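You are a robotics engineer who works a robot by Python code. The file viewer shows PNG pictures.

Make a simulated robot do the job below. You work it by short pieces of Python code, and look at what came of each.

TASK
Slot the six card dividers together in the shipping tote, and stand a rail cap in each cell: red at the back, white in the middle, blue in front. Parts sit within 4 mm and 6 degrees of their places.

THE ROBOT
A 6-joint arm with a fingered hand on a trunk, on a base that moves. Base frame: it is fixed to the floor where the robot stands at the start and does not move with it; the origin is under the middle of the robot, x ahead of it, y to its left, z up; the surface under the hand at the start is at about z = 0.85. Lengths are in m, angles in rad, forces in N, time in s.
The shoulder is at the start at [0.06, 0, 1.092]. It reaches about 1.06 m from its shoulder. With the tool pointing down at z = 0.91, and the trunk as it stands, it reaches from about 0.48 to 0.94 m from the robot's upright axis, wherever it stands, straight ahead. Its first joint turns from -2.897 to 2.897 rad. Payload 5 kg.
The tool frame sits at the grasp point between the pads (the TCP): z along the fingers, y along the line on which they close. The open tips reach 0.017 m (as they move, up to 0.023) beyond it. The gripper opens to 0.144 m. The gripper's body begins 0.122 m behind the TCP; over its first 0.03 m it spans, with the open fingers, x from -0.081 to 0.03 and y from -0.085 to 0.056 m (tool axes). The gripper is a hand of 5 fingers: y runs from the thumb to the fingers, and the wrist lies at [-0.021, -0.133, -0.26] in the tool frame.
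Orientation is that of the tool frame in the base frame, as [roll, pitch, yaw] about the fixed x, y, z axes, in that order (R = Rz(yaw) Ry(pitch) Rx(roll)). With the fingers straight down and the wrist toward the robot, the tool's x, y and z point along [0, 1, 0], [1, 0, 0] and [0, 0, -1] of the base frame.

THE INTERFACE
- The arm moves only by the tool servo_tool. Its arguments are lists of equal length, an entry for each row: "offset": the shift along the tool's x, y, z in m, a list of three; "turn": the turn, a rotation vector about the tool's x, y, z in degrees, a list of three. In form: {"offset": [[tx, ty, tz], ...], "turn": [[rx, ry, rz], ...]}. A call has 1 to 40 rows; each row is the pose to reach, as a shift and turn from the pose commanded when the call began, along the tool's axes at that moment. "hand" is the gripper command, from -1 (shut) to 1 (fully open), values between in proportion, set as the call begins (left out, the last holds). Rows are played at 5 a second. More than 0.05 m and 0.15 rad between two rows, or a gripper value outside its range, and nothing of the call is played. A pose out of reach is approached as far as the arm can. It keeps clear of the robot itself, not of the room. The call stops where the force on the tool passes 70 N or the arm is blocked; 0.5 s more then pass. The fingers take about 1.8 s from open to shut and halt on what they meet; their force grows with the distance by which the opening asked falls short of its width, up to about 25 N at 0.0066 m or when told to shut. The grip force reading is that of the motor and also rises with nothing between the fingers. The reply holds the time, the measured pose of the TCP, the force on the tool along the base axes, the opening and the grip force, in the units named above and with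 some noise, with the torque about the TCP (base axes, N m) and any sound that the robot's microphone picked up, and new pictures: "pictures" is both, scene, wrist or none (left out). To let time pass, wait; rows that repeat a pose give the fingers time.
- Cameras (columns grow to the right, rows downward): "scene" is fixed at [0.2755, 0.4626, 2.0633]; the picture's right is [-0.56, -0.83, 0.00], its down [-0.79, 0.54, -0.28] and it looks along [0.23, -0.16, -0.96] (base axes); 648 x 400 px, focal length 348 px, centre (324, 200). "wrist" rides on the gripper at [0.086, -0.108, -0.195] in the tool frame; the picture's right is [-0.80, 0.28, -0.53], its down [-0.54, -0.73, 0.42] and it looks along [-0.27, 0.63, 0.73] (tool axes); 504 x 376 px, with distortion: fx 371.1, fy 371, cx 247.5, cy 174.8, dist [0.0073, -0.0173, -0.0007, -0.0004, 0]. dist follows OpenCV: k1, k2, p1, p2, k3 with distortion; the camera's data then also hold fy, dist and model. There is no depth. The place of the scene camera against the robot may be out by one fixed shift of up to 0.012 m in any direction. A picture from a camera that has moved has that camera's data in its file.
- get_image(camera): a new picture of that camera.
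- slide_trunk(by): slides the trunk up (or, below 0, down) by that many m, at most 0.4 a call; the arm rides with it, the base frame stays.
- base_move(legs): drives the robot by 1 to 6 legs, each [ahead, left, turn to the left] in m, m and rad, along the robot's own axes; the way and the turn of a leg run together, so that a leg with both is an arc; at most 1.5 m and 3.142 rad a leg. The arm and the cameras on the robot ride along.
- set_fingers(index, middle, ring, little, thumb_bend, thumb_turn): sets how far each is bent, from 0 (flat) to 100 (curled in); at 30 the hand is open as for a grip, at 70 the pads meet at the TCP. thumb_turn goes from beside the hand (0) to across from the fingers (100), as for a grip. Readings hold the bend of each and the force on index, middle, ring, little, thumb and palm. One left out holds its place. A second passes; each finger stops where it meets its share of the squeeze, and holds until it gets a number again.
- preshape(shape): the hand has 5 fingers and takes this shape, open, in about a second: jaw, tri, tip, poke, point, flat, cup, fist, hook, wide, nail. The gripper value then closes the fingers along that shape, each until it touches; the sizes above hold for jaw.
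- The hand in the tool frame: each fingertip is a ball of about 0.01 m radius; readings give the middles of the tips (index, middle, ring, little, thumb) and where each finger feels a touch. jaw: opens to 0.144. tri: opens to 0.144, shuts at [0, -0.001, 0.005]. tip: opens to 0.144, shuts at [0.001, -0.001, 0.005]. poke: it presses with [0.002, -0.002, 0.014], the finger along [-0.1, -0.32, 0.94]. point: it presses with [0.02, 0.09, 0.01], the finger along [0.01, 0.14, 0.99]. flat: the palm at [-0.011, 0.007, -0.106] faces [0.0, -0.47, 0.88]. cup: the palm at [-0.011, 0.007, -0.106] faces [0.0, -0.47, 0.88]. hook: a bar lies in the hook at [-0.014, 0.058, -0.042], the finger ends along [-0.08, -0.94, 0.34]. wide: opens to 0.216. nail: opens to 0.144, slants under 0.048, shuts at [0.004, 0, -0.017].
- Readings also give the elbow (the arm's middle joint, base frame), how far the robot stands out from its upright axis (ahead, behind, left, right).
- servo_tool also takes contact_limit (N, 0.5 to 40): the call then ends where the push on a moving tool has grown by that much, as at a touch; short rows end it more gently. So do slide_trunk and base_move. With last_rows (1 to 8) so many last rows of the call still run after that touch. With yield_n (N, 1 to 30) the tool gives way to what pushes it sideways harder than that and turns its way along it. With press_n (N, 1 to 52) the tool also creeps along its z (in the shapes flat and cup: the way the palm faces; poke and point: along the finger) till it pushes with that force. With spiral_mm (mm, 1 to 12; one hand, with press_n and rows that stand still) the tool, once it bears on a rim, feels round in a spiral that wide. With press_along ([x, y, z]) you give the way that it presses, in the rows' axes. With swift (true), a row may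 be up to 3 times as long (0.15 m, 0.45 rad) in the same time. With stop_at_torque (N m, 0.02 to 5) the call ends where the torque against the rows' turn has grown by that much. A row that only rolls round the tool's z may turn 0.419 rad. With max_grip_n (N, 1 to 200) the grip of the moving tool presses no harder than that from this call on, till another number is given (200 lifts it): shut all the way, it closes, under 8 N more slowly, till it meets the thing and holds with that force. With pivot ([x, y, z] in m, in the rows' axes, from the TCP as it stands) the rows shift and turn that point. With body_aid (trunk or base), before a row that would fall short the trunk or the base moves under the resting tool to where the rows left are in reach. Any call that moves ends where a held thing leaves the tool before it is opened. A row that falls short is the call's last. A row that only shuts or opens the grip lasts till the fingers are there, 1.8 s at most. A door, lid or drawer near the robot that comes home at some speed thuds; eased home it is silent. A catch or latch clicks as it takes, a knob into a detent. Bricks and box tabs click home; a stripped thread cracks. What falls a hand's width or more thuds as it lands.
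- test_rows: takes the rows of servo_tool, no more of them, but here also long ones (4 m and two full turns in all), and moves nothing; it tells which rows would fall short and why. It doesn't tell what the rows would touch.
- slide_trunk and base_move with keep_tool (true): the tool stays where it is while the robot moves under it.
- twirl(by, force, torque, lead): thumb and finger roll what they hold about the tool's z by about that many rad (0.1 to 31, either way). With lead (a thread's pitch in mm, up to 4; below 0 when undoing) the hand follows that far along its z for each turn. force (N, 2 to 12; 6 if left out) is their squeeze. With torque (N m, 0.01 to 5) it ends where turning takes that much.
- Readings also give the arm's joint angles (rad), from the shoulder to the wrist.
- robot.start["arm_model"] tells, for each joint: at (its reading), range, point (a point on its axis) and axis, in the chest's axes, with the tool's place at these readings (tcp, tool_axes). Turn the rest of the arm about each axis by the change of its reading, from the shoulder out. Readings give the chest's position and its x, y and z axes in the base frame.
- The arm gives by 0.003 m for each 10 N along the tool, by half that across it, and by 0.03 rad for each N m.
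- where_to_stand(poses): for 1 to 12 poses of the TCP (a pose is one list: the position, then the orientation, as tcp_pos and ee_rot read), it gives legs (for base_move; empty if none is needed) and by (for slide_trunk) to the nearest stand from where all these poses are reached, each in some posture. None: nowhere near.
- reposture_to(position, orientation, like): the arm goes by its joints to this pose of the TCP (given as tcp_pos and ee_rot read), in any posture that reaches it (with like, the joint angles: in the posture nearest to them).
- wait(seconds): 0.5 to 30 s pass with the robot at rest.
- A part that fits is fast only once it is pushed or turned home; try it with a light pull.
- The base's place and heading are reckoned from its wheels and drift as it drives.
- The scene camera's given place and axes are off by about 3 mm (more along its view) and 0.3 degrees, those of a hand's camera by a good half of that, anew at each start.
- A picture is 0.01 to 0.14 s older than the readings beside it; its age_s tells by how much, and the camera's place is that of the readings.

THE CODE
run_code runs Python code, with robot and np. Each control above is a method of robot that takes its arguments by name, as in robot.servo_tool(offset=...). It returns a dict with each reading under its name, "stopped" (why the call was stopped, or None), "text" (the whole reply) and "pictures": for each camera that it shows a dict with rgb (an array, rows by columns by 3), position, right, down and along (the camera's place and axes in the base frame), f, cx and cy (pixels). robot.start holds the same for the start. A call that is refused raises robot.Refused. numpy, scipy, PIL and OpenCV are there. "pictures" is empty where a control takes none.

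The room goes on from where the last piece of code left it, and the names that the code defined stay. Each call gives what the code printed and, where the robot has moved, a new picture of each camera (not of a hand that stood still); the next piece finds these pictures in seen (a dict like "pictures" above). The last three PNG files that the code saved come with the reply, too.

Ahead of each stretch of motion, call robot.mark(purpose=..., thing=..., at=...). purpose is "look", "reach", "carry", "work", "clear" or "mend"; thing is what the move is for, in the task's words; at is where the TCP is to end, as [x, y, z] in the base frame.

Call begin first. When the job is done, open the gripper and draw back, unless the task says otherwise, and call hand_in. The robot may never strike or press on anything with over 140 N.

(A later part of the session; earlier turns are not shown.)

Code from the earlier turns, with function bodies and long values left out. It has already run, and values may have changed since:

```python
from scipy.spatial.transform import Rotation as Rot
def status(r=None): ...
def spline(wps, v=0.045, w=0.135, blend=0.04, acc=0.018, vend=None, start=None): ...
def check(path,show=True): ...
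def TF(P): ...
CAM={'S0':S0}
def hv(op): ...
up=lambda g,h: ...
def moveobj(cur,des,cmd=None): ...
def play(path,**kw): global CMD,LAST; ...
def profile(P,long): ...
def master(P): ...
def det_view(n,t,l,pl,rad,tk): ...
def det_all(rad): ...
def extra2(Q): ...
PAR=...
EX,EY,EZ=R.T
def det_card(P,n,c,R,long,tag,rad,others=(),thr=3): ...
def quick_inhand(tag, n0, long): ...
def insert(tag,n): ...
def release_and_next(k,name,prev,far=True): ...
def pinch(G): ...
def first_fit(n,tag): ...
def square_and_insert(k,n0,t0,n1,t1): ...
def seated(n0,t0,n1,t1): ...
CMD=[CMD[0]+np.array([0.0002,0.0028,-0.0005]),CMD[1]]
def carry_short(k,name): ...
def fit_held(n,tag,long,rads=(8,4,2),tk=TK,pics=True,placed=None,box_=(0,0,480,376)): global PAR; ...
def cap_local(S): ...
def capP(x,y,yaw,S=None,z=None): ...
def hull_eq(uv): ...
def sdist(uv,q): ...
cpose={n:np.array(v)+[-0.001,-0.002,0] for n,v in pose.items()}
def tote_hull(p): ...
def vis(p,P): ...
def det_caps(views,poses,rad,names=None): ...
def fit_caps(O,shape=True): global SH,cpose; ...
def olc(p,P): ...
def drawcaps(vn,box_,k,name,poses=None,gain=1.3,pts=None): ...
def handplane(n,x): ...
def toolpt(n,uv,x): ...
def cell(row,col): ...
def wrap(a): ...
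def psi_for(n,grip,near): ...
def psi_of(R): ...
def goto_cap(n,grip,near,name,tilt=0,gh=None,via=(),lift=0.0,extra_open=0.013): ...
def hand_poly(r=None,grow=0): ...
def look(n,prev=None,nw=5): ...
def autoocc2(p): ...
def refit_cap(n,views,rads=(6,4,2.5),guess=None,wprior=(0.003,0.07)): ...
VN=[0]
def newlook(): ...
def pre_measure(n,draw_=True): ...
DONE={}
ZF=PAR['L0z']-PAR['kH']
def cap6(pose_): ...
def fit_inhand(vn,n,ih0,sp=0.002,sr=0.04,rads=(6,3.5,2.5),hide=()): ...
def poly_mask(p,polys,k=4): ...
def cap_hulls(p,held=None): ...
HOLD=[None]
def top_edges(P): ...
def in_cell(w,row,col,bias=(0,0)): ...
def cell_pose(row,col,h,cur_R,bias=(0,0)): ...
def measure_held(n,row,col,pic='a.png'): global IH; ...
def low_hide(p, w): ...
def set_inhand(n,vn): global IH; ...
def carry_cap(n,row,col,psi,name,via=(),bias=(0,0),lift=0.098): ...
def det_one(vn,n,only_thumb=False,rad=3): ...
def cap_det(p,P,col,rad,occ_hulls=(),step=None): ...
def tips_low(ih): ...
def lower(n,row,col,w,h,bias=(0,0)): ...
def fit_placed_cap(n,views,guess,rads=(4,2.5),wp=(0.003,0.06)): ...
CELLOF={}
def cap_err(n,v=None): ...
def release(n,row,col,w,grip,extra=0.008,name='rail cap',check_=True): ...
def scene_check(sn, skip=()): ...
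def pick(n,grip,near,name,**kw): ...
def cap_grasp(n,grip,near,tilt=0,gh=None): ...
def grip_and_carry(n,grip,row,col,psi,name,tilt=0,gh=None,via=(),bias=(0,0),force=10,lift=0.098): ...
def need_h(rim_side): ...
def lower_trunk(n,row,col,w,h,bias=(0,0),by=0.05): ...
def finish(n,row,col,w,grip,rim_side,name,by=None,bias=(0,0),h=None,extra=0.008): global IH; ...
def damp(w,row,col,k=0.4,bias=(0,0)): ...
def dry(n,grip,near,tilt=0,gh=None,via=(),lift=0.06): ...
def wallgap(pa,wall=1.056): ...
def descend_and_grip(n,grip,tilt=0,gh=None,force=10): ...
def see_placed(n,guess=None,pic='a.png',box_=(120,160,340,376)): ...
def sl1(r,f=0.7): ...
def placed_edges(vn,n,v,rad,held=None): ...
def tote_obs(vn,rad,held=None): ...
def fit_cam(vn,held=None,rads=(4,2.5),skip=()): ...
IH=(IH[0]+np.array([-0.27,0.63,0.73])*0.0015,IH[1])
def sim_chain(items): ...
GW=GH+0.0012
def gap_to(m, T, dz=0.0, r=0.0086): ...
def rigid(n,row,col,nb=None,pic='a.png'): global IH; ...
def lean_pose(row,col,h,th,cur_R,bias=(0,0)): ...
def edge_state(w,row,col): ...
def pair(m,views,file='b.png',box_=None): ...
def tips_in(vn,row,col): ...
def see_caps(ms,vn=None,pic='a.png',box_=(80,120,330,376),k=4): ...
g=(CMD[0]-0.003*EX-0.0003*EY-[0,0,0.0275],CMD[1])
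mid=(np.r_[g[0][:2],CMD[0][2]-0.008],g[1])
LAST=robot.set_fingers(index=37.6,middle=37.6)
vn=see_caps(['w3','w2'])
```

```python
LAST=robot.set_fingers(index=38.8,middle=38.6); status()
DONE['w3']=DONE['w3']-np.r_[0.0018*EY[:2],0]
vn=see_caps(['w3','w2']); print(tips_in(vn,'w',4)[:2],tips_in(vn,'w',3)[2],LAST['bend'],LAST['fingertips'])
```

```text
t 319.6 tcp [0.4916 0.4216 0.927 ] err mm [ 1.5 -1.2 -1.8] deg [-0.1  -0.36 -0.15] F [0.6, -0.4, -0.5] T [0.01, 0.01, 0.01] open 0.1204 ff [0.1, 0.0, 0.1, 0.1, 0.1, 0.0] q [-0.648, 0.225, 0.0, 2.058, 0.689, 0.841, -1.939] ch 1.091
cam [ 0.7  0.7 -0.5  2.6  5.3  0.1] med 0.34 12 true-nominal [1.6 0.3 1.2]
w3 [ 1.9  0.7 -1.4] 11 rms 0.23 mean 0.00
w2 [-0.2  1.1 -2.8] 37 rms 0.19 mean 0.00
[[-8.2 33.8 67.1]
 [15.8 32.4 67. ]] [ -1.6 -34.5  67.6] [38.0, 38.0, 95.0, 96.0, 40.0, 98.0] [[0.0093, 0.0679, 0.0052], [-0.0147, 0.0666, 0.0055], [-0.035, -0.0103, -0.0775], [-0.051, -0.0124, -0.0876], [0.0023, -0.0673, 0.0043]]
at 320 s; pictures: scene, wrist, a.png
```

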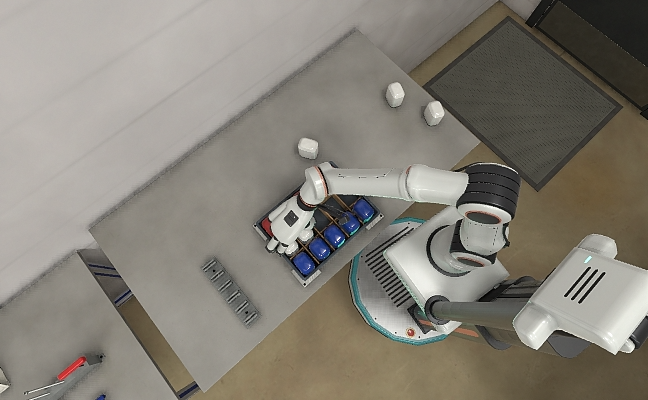

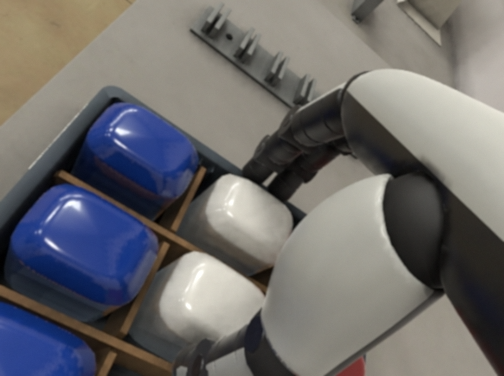

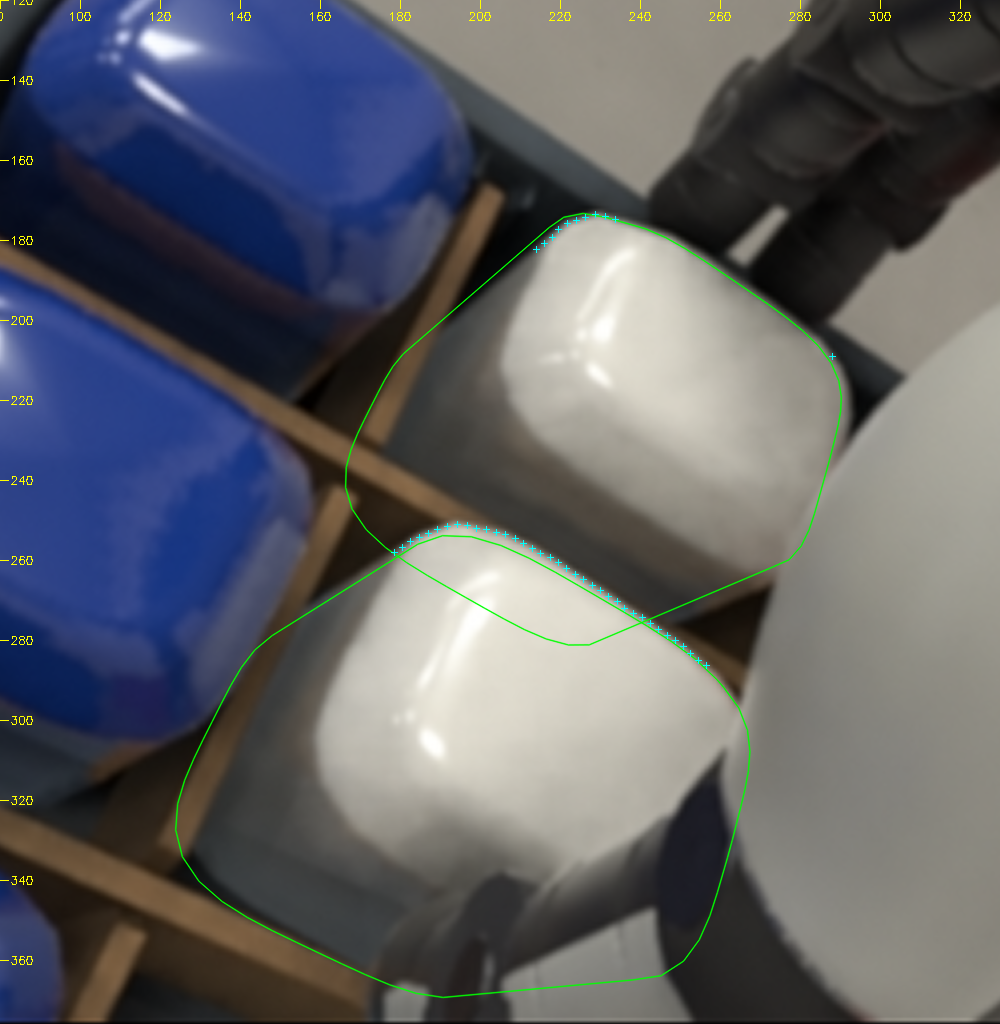

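```python
robot.mark(purpose='clear',thing='white rail caps',at=up(CMD,0.035)[0].tolist())
play([up(CMD,0.004),up(CMD,0.018),up(CMD,0.035)],hand=hv(0.132)); status(); print(LAST['shape'],LAST['bend'])
vn=see_caps(['w3','w2'])
```

```text
t 320.7 tcp [0.4909 0.4206 0.9634] err mm [ 0.8 -2.2 -0.4] deg [-0.1  -0.36 -0.15] F [-0.4, -0.1, 0.6] T [-0.02, 0.03, 0.0] open 0.1301 ff [0.0, 0.0, 0.1, 0.0, 0.0, 0.1] q [-0.646, 0.169, 0.0, 2.03, 0.602, 0.904, -1.864] ch 1.091
tri [34.0, 33.0, 95.0, 96.0, 34.0, 98.0]
cam [ 0.8  0.5 -0.   3.2  5.7  0.6] med 0.28 12 true-nominal [1.6 0.9 1.1]
w3 [ 2.8  0.3 -2.5] 58 rms 0.57 mean 0.25
w2 [ 0.7  0.8 -3.6] 53 rms 0.54 mean 0.22
at 321 s; pictures: scene, wrist, a.png
```

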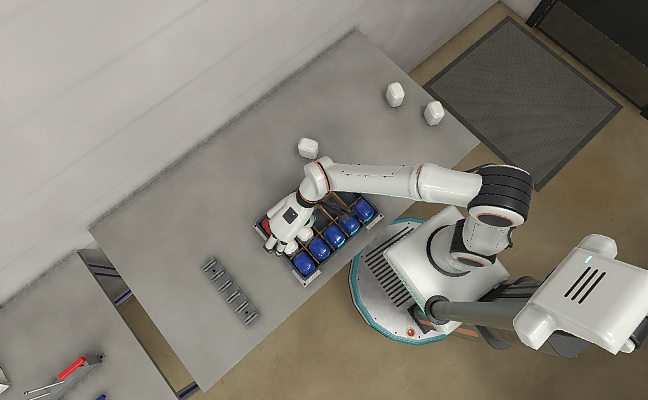

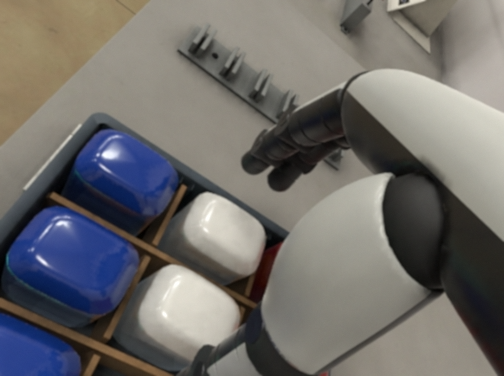

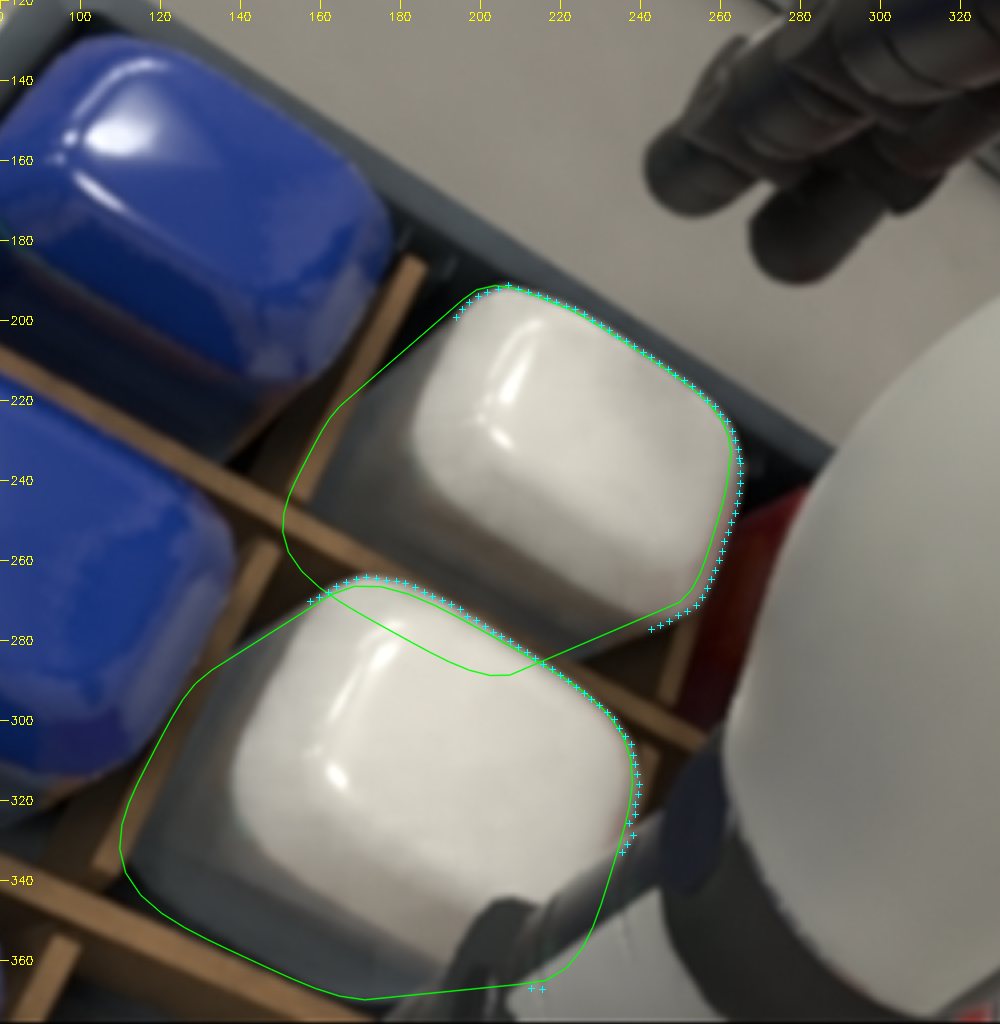

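```python
ok=pick('w1','y',130,'white rail cap',lift=0.022,gh=GW); print(ok)
```

```text
rows 11 ok | min [-0.64  0.15  1.03 -0.15  0.95 -2.87] max [-0.14  0.83  2.01  0.56  2.04 -1.84  0.  ] step [0.09 0.1  0.16 0.11 0.15 0.15]
t 323.9 tcp [0.7481 0.2066 0.9559] err mm [ 1.6 -0.5 -0.3] deg [ 0.08 -0.23  0.1 ] F [0.2, -0.7, -0.1] T [0.02, 0.02, 0.0] open 0.0633 ff [0.0, 0.1, 0.0, 0.0, 0.1, 0.0] q [-0.148, 0.826, 0.0, 1.047, -0.129, 2.004, -2.868] ch 1.0913
w1 shift mm [-0.2 -1.3] deg -2.3 [('q79', 96, 0.5), ('q79_s', 27, 0.38)]
doubt: [] | placed by scene:  b3[0.1 0.5 1.2] b1[ 0.  -1.1  2.4] b4[ 0.3 -1.6  2.2] r3[ 0.1 -0.3  0.7] r1[0.2 1.  2.7] r2[-1.3  1.6  1.4] w3[ 0.4 -0.   0.5] r4[-1.2  1.   4.8] b5[-1.3  0.1  3.9] r5[ 1.  -0.9  2.4] b2[ 0.4 -2.6  2.1] w2[-1.5  1.  -2.3]
True
at 324 s; pictures: scene, wrist, a.png
```

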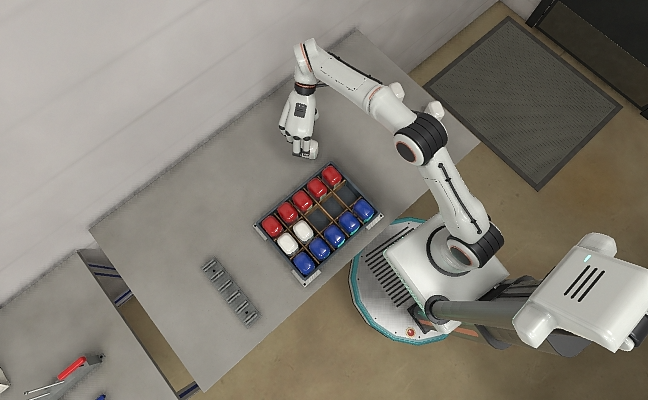

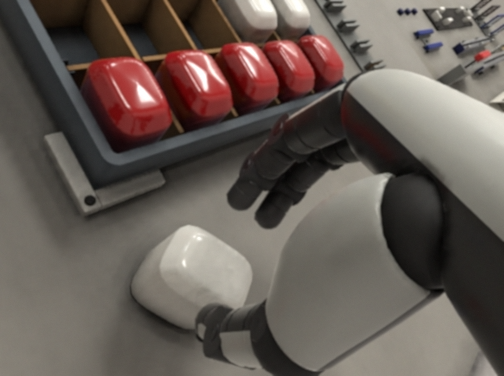

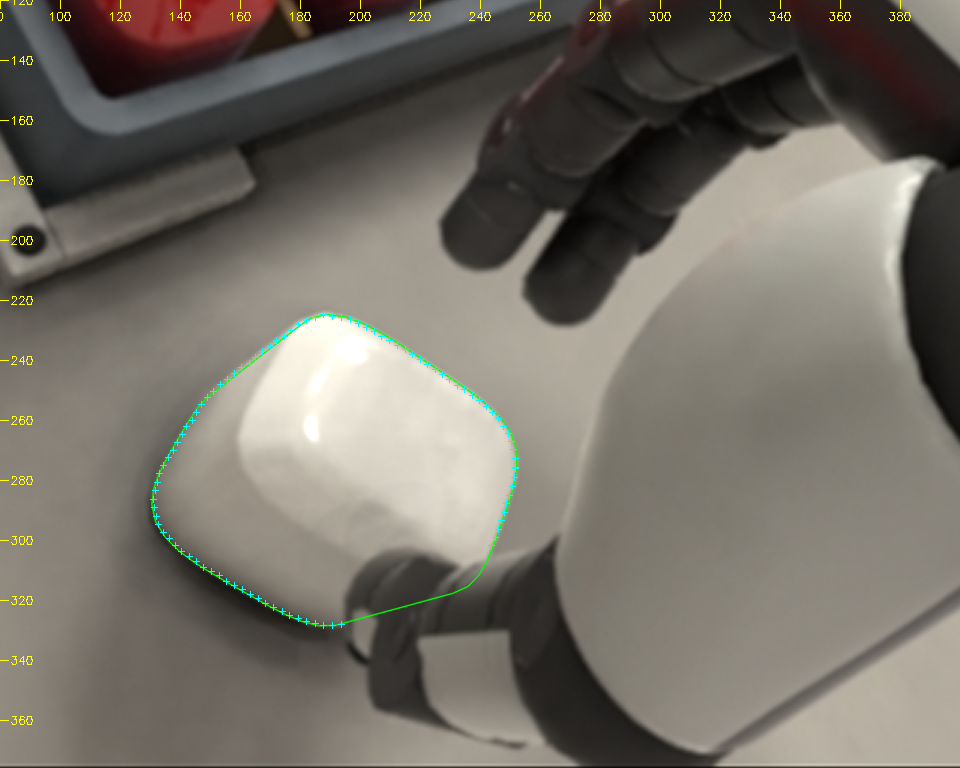

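```python
for m in ['w3','w2']:
    v,O,info=fit_placed_cap(m,['q78','q79_s'],DONE[m],(4,2.5),(0.004,0.05)); DONE[m]=v; print(m,cap_err(m,v))
w=grip_and_carry('w1','y','w',2,97.4,'white rail cap',gh=GW)
print(tips_low(IH)+0.0092, LAST['bend'], LAST['fingertips'])
```

```text
w3 [ 2.5  0.2 -2.1]
w2 [ 0.2  0.8 -3.2]
grasp err [ 0.  -0.5 -0.1]
t 326.9 tcp [0.7454 0.2044 0.9222] err mm [ 1.2 -0.9 -0.4] deg [ 0.03 -0.19  0.01] F [0.1, -0.5, 0.2] T [0.0, 0.0, -0.02] open 0.0439 ff [4.7, 4.6, 0.0, 0.0, 9.3, 0.0] q [-0.14, 0.831, 0.0, 1.122, -0.054, 1.881, -2.817] ch 1.0913
[[0.0135, 0.032, 0.0056], [-0.0114, 0.0321, 0.0056], [-0.0348, -0.0092, -0.0864], [-0.0508, -0.0107, -0.0957], [-0.0003, -0.0345, 0.0036]] 10.3 ['touch: [[0.0119, 0.0234, 0.0062], [-0.0125, 0.0234, 0.0058], -, -, [-0.0003, -0.0252, 0.0064]]']
on grip, cap moved [-0.3  0.8  0.8] [('q80', 77, 0.58)]
foot in tool [-0.3 -0.1 68.5]
tip bottoms above foot [53.6 53.6 55.7]
rows 12 ok | min [-0.44  0.    1.02 -0.16  1.08 -2.84] max [-0.14  0.82  2.13  0.5   2.09 -1.98  0.  ] step [0.06 0.14 0.21 0.12 0.17 0.14]
t 330.1 tcp [0.5066 0.3229 0.9866] err mm [ 1.2 -1.2 -1.7] deg [ 0.09 -0.01 -0.01] F [-0.6, -0.1, 0.1] T [-0.01, 0.01, 0.0] open 0.0439 ff [4.8, 4.5, 0.0, 0.0, 9.1, 0.1] q [-0.435, 0.033, 0.0, 2.128, 0.506, 1.077, -2.021] ch 1.0914
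cell err [x y h yaw tx ty] [ 3.4 -0.8 61.2 -0.7 -0.5 -1.5] | in-hand change mm [ 0.6 -0.7  0.1] deg [-1.3 -0.6  0.5] n 91 rms 0.33 | cam [1.2 0.4 0.5 1.3 0.6 3.9] med 0.22 20
[0.06200099 0.06210316 0.06584288] [58.0, 58.0, 100.0, 100.0, 58.0, 100.0] [[0.0124, 0.0309, 0.0059], [-0.0114, 0.0321, 0.0056], [-0.0361, -0.0075, -0.0928], [-0.0518, -0.0084, -0.1002], [-0.0003, -0.0345, 0.0036]]
at 330 s; pictures: scene, wrist, a.png
```

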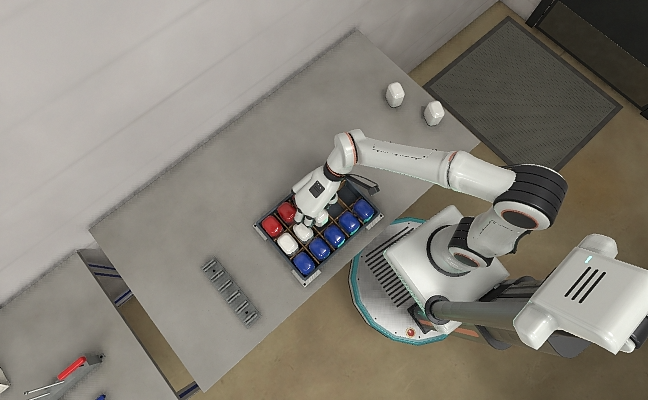

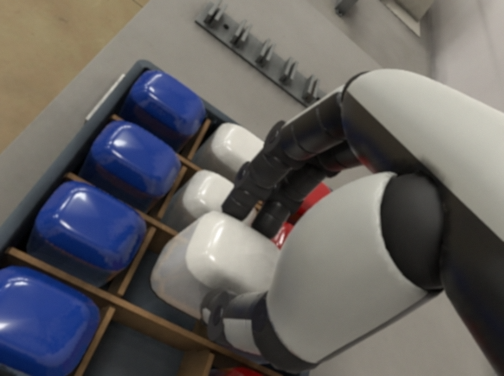

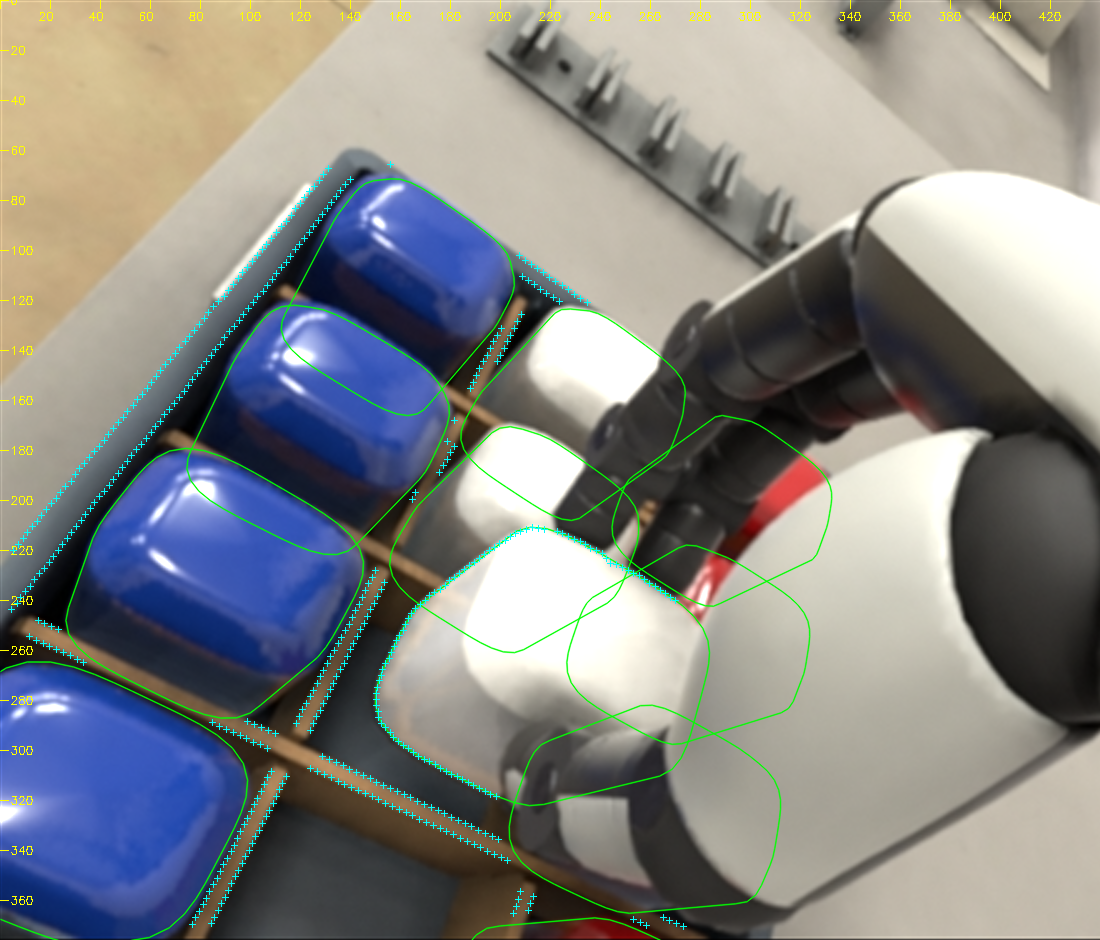

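```python
def lower_lean(n,row,col,w,nb,th=6.0,h=0.0015,bias=(0.0007,0.0003)):
    wd_=damp(w,row,col,0.2,bias)
    gm=moveobj(wd_,lean_pose(row,col,0.053,0.7,w[1],bias)); g=moveobj(wd_,lean_pose(row,col,h,th,w[1],bias))
    pa=[gm]+spline([g],start=gm,acc=0.016,vend=0.005)
    if not check(pa): return None
    play(pa); status()
    w,T=rigid(n,row,col,nb); print('edge',edge_state(w,row,col)); return w
w=lower_lean('w1','w',2,w,'w2')
```

```text
rows 6 ok | min [-0.45  0.05  2.12  0.49  1.03 -2.28] max [-0.37  0.13  2.2   0.71  1.07 -2.01  0.  ] step [0.02 0.02 0.03 0.06 0.02 0.08]
t 331.6 tcp [0.5056 0.3168 0.9308] err mm [ 1.3 -1.5 -0.2] deg [ 0.16 -0.04 -0.24] F [0.3, 0.3, -0.1] T [-0.02, 0.06, -0.02] open 0.0439 ff [4.7, 4.5, 0.0, 0.1, 9.0, 0.0] q [-0.374, 0.136, 0.0, 2.201, 0.709, 1.033, -2.283] ch 1.0914
cell err [x y h yaw tx ty] [ 1.4 -2.2  5.  -0.1  0.1 -6.1] | in-hand change mm [ 0.1  0.1 -0. ] deg [-0.   0.2 -0.1] n 38 rms 0.19 | cam [ 1.   0.5  1.7 -1.3  3.1  3.3] med 0.31 16
rigid [ 1.7 -2.3  5.  -0.3 -0.2 -6. ] true-nominal tcp [ 2.1  1.  -0.6] gap [9.  7.4] ff [4.7, 4.5, 0.0, 0.1, 9.0, 0.0]
edge [ 1.6  1.   2.3 -0.3 -0.2 -6. ]
at 332 s; pictures: scene, wrist, a.png
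```

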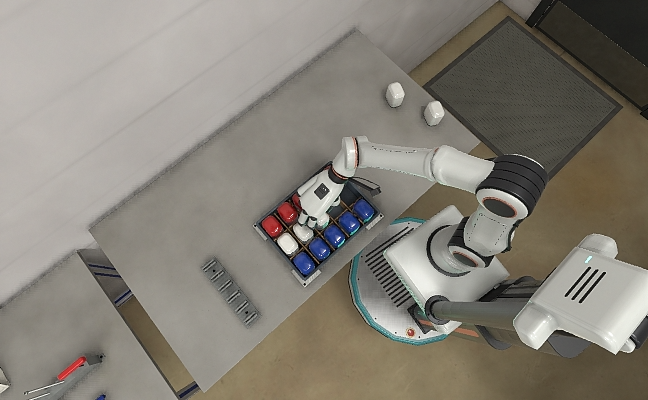

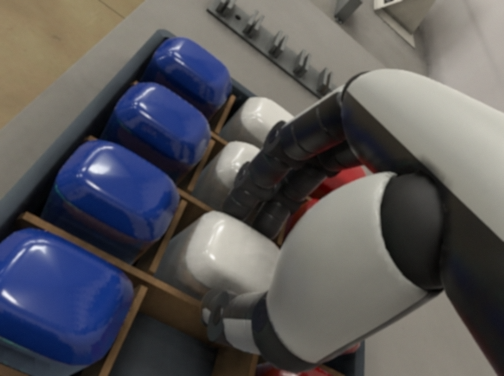

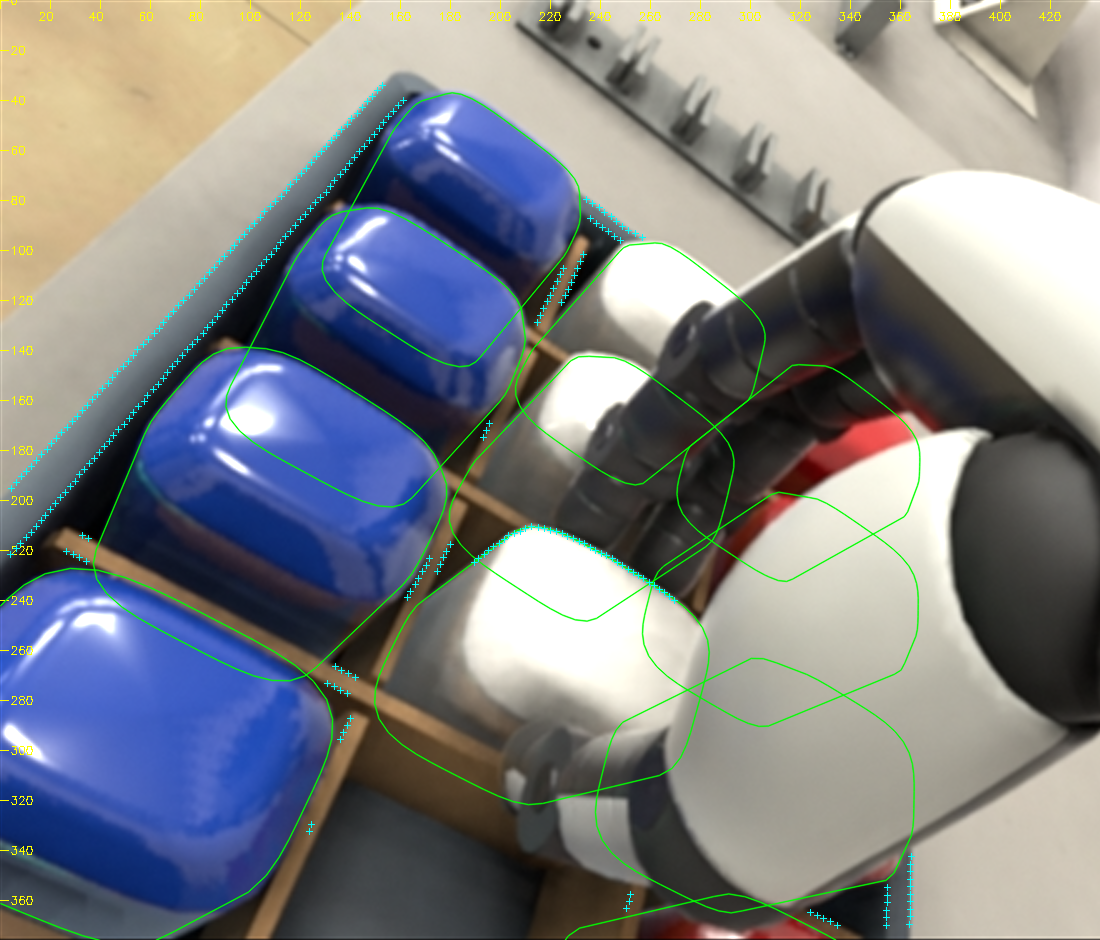

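```python
def nomcell(row,col):
    c,R=TF(PAR); x,y=cell(row,col); return np.array([*(c+R@[x,y,0])[:2],np.arctan2(R[1,0],R[0,0])])
def let_go_and_raise(n,row,col,zf=77.5,zt=70.0,yf=30.0,x0=0.7):
    global LAST
    vq='q%d'%VN[0]; t=tips_in(vq,row,col); f=t[:2].mean(0); th=t[2]; print('fingers',f.round(1),'thumb',th)
    span=np.hypot(f[1]-th[1],f[2]-th[2])+3.6
    d=np.arcsin((zf-zt)/span)-np.arctan2(f[2]-th[2],f[1]-th[1]); print('extra tilt',np.degrees(d).round(1))
    c,R=TF(PAR); x,y=cell(row,col); W_=lambda q:c+R@(np.array(q)*1e-3+[x,y,ZF])
    Q=Rot.from_rotvec(EX*d).as_matrix(); g=moveobj((W_(f),np.eye(3)),(W_([f[0]+0.5*(x0-th[0]),yf,zf]),Q))
    robot.mark(purpose='work',thing='white rail cap',at=g[0].tolist())
    LAST=robot.set_fingers(thumb_bend=56); HOLD[0]=None; CELLOF[n]=(row,col); cpose.pop(n,None); DONE[n]=nomcell(row,col)-np.r_[0.006*EY[:2],0]
    mid=((CMD[0]+g[0])/2-0.25*((g[0]-CMD[0])@EY)*EY,Rot.from_rotvec(EX*d/2).as_matrix()@CMD[1])
    play([mid,g]); status()
    vn=newlook(); CAM[vn]['occ']=CAM[vn]['occ']; see_caps([n],vn); print(tips_in(vn,row,col),LAST['bend']); return vn
vn=let_go_and_raise('w1','w',2)
```

```text
fingers [ 1.6 26.6 70.1] thumb [  1.7 -39.3  66.9]
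extra tilt 3.4
t 333.5 tcp [0.5049 0.3201 0.9359] err mm [ 1.5 -1.3 -0.6] deg [ 0.2  -0.1  -0.15] F [-0.3, 0.5, 0.3] T [-0.02, -0.01, 0.02] open 0.0547 ff [0.1, 0.0, 0.1, 0.1, 0.3, 0.0] q [-0.347, 0.136, 0.0, 2.215, 0.763, 1.075, -2.367] ch 1.0914
cam [ 2.5 -0.1  1.9 -1.1 -1.6  3.6] med 0.26 15 true-nominal [ 2.1  1.6 -0.1]
w1 [ 0.9 -3.5 -0.1] 38 rms 0.20 mean 0.00
[[-11.8  31.6  77.1]
 [ 12.9  30.9  77.8]
 [  1.5 -37.6  69.9]] [58.0, 58.0, 100.0, 100.0, 56.0, 100.0]
at 334 s; pictures: scene, wrist, a.png
```

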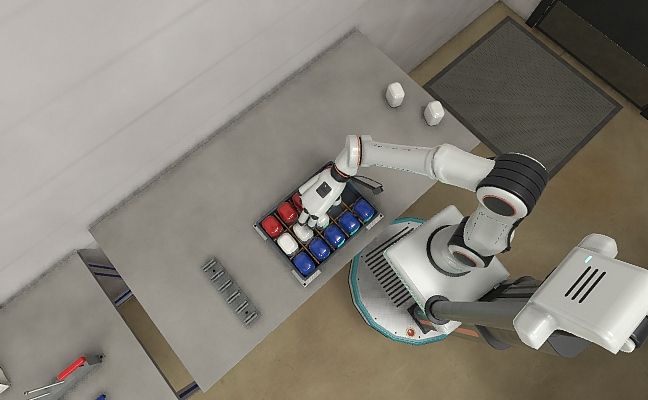

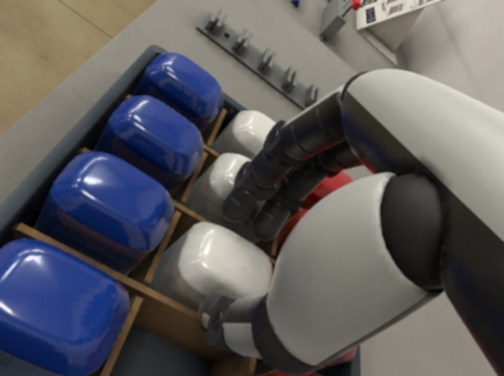

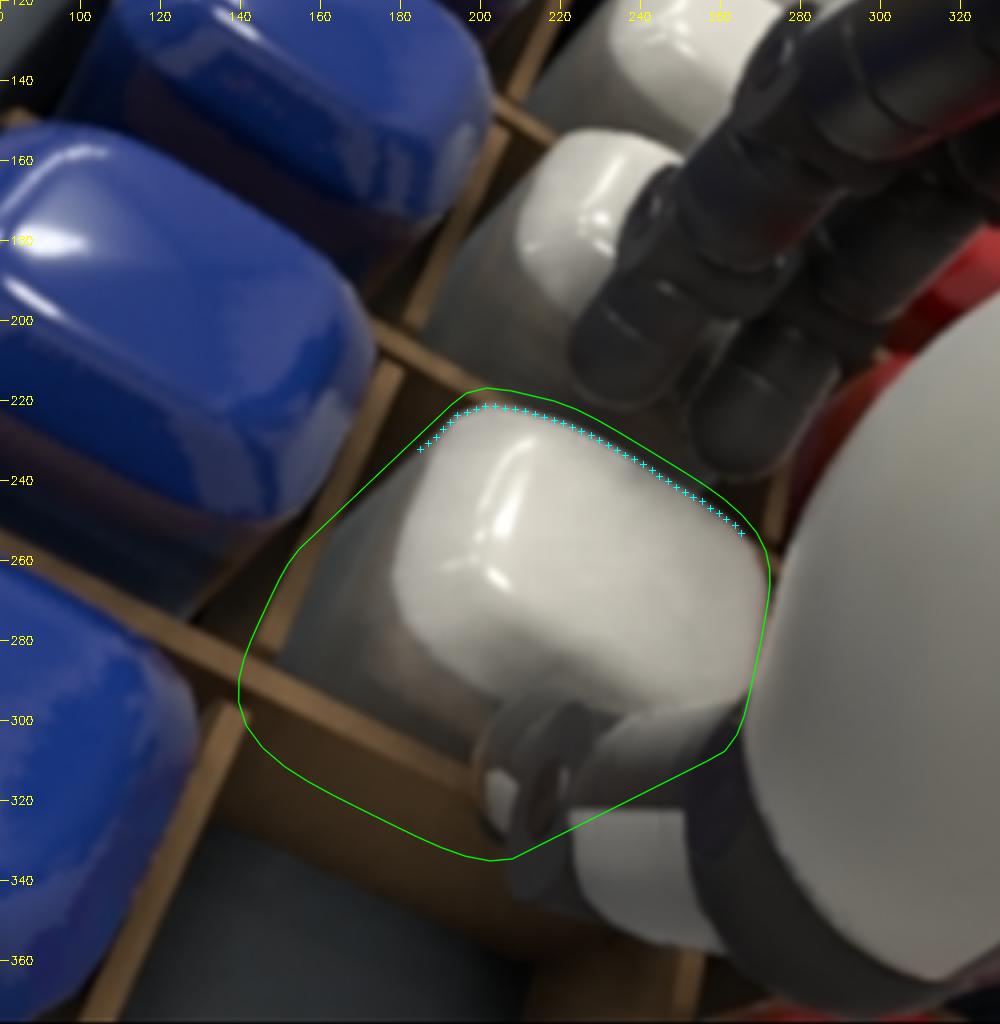

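```python
LAST=robot.set_fingers(thumb_bend=58.5); status()
DONE['w1']=DONE['w1']+np.r_[0.004*EY[:2],0]
vn=see_caps(['w1']); print(tips_in(vn,'w',2),LAST['bend'])
```

```text
t 334.4 tcp [0.5049 0.3202 0.9357] err mm [ 1.5 -1.2 -0.8] deg [ 0.07 -0.   -0.09] F [-0.2, -0.7, -0.7] T [-0.01, 0.0, 0.03] open 0.0508 ff [0.0, 0.1, 0.1, 0.0, 0.0, 0.0] q [-0.349, 0.136, 0.0, 2.215, 0.761, 1.075, -2.365] ch 1.0914
cam [ 2.5 -0.1  1.8 -1.  -1.5  3.5] med 0.25 15 true-nominal [ 2.1  1.6 -0. ]
w1 [ 0.8  1.1 -1.4] 18 rms 0.19 mean -0.00
[[-11.8  31.6  77. ]
 [ 12.9  30.9  77.6]
 [  0.6 -33.7  70. ]] [58.0, 58.0, 100.0, 100.0, 58.0, 100.0]
at 334 s; pictures: scene, wrist, a.png
```

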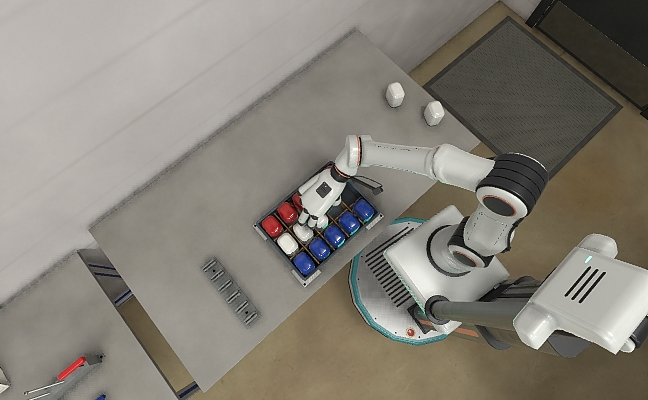

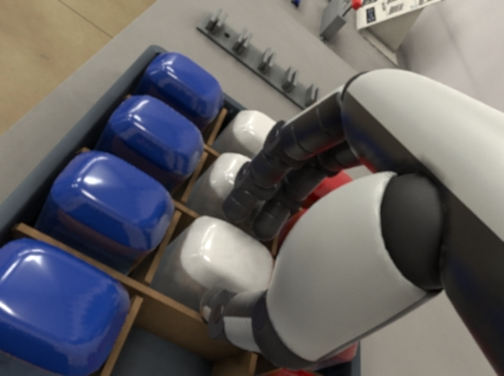

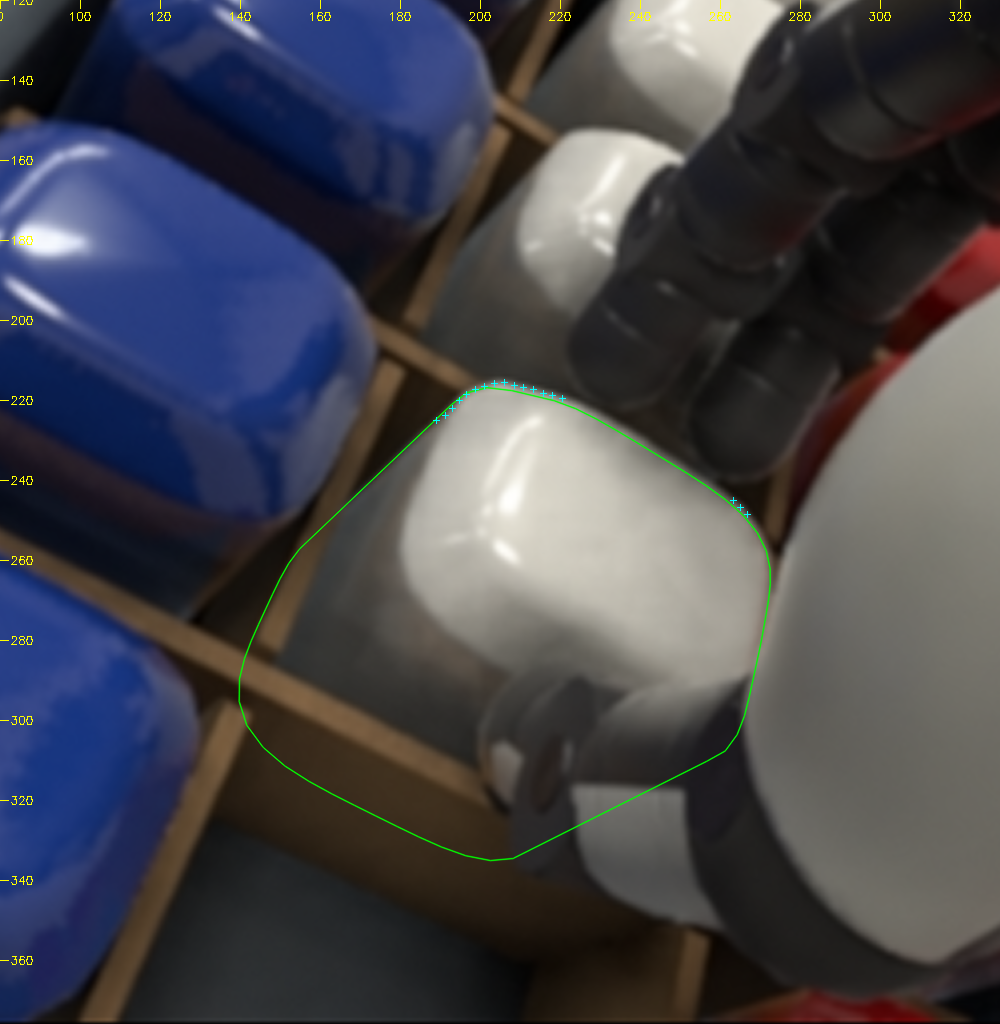

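```python
robot.mark(purpose='clear',thing='white rail cap',at=up(CMD,0.025)[0].tolist())
play([(CMD[0]-0.0005*EY+[0,0,0.010],CMD[1]),(CMD[0]-0.001*EY+[0,0,0.025],CMD[1])]); status()
vn=see_caps(['w1','w2'],pic='b.png')
ok=pick('w4','y',77,'white rail cap',lift=0.028,gh=GW); print(ok)
```

```text
t 335.3 tcp [0.5046 0.3181 0.9611] err mm [ 1.1 -2.3 -0.4] deg [ 0.08 -0.11 -0.15] F [-0.7, 0.3, -0.3] T [-0.02, 0.01, -0.01] open 0.0509 ff [0.0, 0.0, 0.0, 0.0, 0.0, 0.0] q [-0.344, 0.086, 0.0, 2.199, 0.705, 1.117, -2.313] ch 1.0914
cam [ 2.   0.3  1.1  0.1 -0.1  4.2] med 0.27 15 true-nominal [1.8 1.  0.2]
w1 [ 0.7  1.  -1.9] 48 rms 0.64 mean -0.01
w2 [-0.3  1.5 -3.2] 19 rms 0.40 mean 0.17
rows 17 ok | min [-0.35  0.04  1.15  0.05  1.14 -2.59] max [ 0.54  0.76  2.19  0.67  1.81 -2.27  0.  ] step [0.1  0.08 0.13 0.06 0.05 0.05]
t 339.6 tcp [ 0.7498 -0.1946  0.9547] err mm [ 1.1 -1.6 -1.5] deg [0.1  0.04 0.12] F [0.4, -1.0, -0.3] T [-0.03, -0.01, 0.02] open 0.0623 ff [0.1, 0.1, 0.1, 0.1, 0.0, 0.1] q [0.539, 0.763, 0.0, 1.157, 0.058, 1.782, -2.588] ch 1.0922
w4 shift mm [-1.3 -0.5] deg -1.2 [('q86', 93, 0.58), ('q86_s', 31, 0.49)]
doubt: [] | placed by scene:  b3[0.2 0.5 1.1] b1[-0.5 -1.1  2. ] b4[ 0.3 -1.6  2.3] r3[ 0.3 -0.4  0.4] r1[0.4 0.8 1.9] r2[-1.2  1.3  1.4] w3[0.4 0.  0.6] r4[-1.3  0.9  4.7] b5[-1.3  0.1  3.7] r5[ 1.  -1.   2.5] b2[ 0.5 -2.6  2.2] w2[-1.5  1.  -2.2] w1[-0.2  0.7 -0.9]
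True
at 340 s; pictures: scene, wrist, b.png, a.png
```

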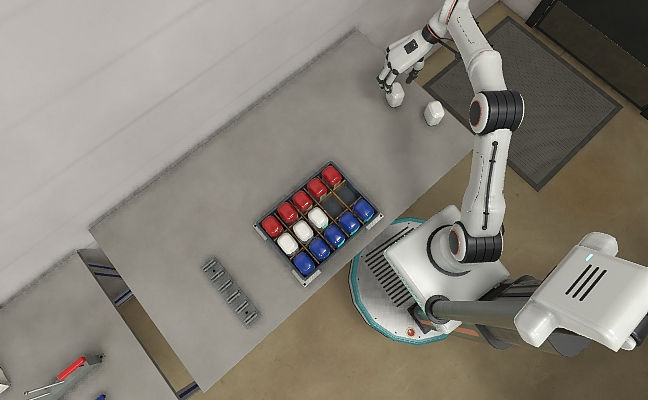

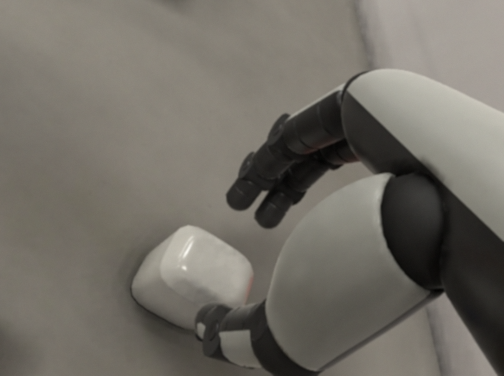

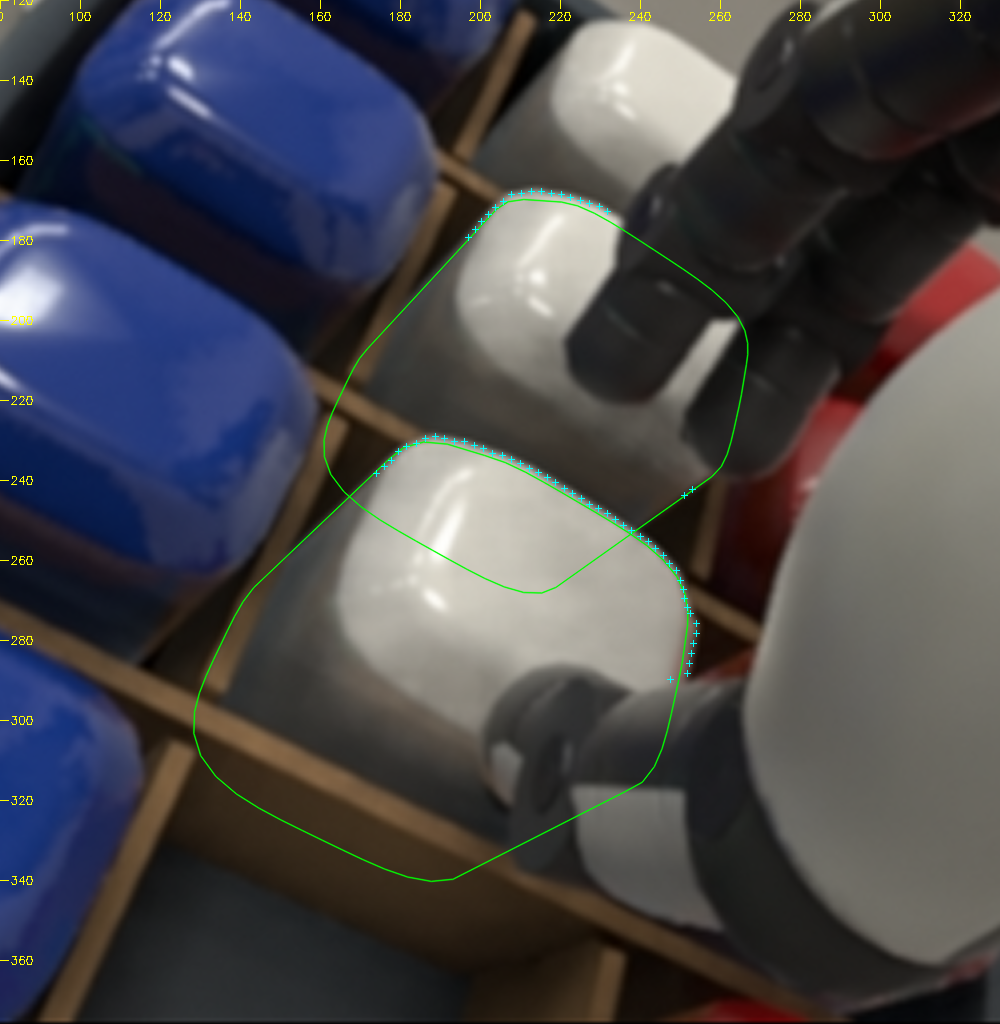

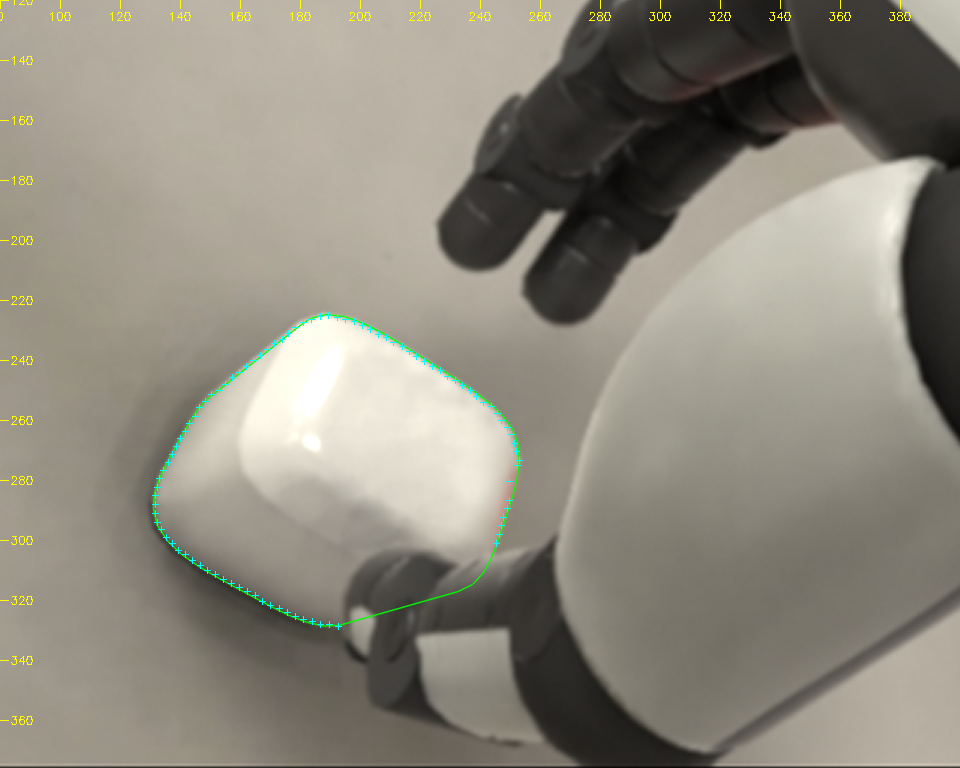

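```python
w=grip_and_carry('w4','y','w',1,97.4,'white rail cap',gh=GW,bias=(-0.0015,0))
print(tips_low(IH)+0.0092, LAST['bend'], LAST['fingertips'])
```

```text
grasp err [0.  0.8 0.8]
t 342.5 tcp [ 0.7462 -0.1929  0.9239] err mm [ 0.5 -0.7  0.2] deg [ 0.1   0.03 -0.04] F [0.3, 0.0, -0.2] T [0.03, 0.01, 0.0] open 0.0438 ff [4.9, 4.2, 0.1, 0.0, 8.2, 0.1] q [0.545, 0.777, 0.0, 1.215, 0.11, 1.689, -2.573] ch 1.0922
[[0.0119, 0.0304, 0.0056], [-0.0119, 0.0309, 0.0066], [-0.035, -0.0096, -0.087], [-0.0509, -0.0101, -0.0947], [-0.0004, -0.0339, 0.0039]] 9.8 ['touch: [[0.0124, 0.0234, 0.0072], [-0.0123, 0.0247, 0.0071], -, -, [-0.001, -0.0256, 0.0071]]']
on grip, cap moved [-0.2  1.5  0.8] [('q87', 79, 0.41)]
foot in tool [-0.  -1.1 69.8]
tip bottoms above foot [55.1 54.1 56.7]
rows 17 ok | min [-0.28 -0.04  1.13  0.02  1.19 -2.57] max [ 0.54  0.76  2.17  0.45  1.87 -2.13  0.  ] step [0.1  0.11 0.15 0.05 0.1  0.06]
t 346.9 tcp [0.5117 0.2583 0.9898] err mm [-1.3 -0.   0.1] deg [-0.08 -0.22 -0.06] F [0.4, 0.9, -0.9] T [0.02, 0.0, 0.02] open 0.0442 ff [4.5, 3.9, 0.0, 0.1, 8.2, 0.1] q [-0.279, -0.012, 0.0, 2.169, 0.445, 1.194, -2.164] ch 1.0906
cell err [x y h yaw tx ty] [ 2.1  0.4 63.3 -0.7 -1.8 -0.9] | in-hand change mm [-0.3 -0.7  0.1] deg [-1.1 -1.9  0.4] n 91 rms 0.45 | cam [ 1.7  0.8  0.8 -0.3 -2.3  4.9] med 0.37 20
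[0.06375644 0.0639488  0.06655479] [58.0, 59.0, 100.0, 100.0, 57.0, 100.0] [[0.0116, 0.0297, 0.0061], [-0.0129, 0.0314, 0.005], [-0.0362, -0.0061, -0.0931], [-0.0529, -0.0086, -0.1], [0.0004, -0.035, 0.004]]
at 347 s; pictures: scene, wrist, a.png
```

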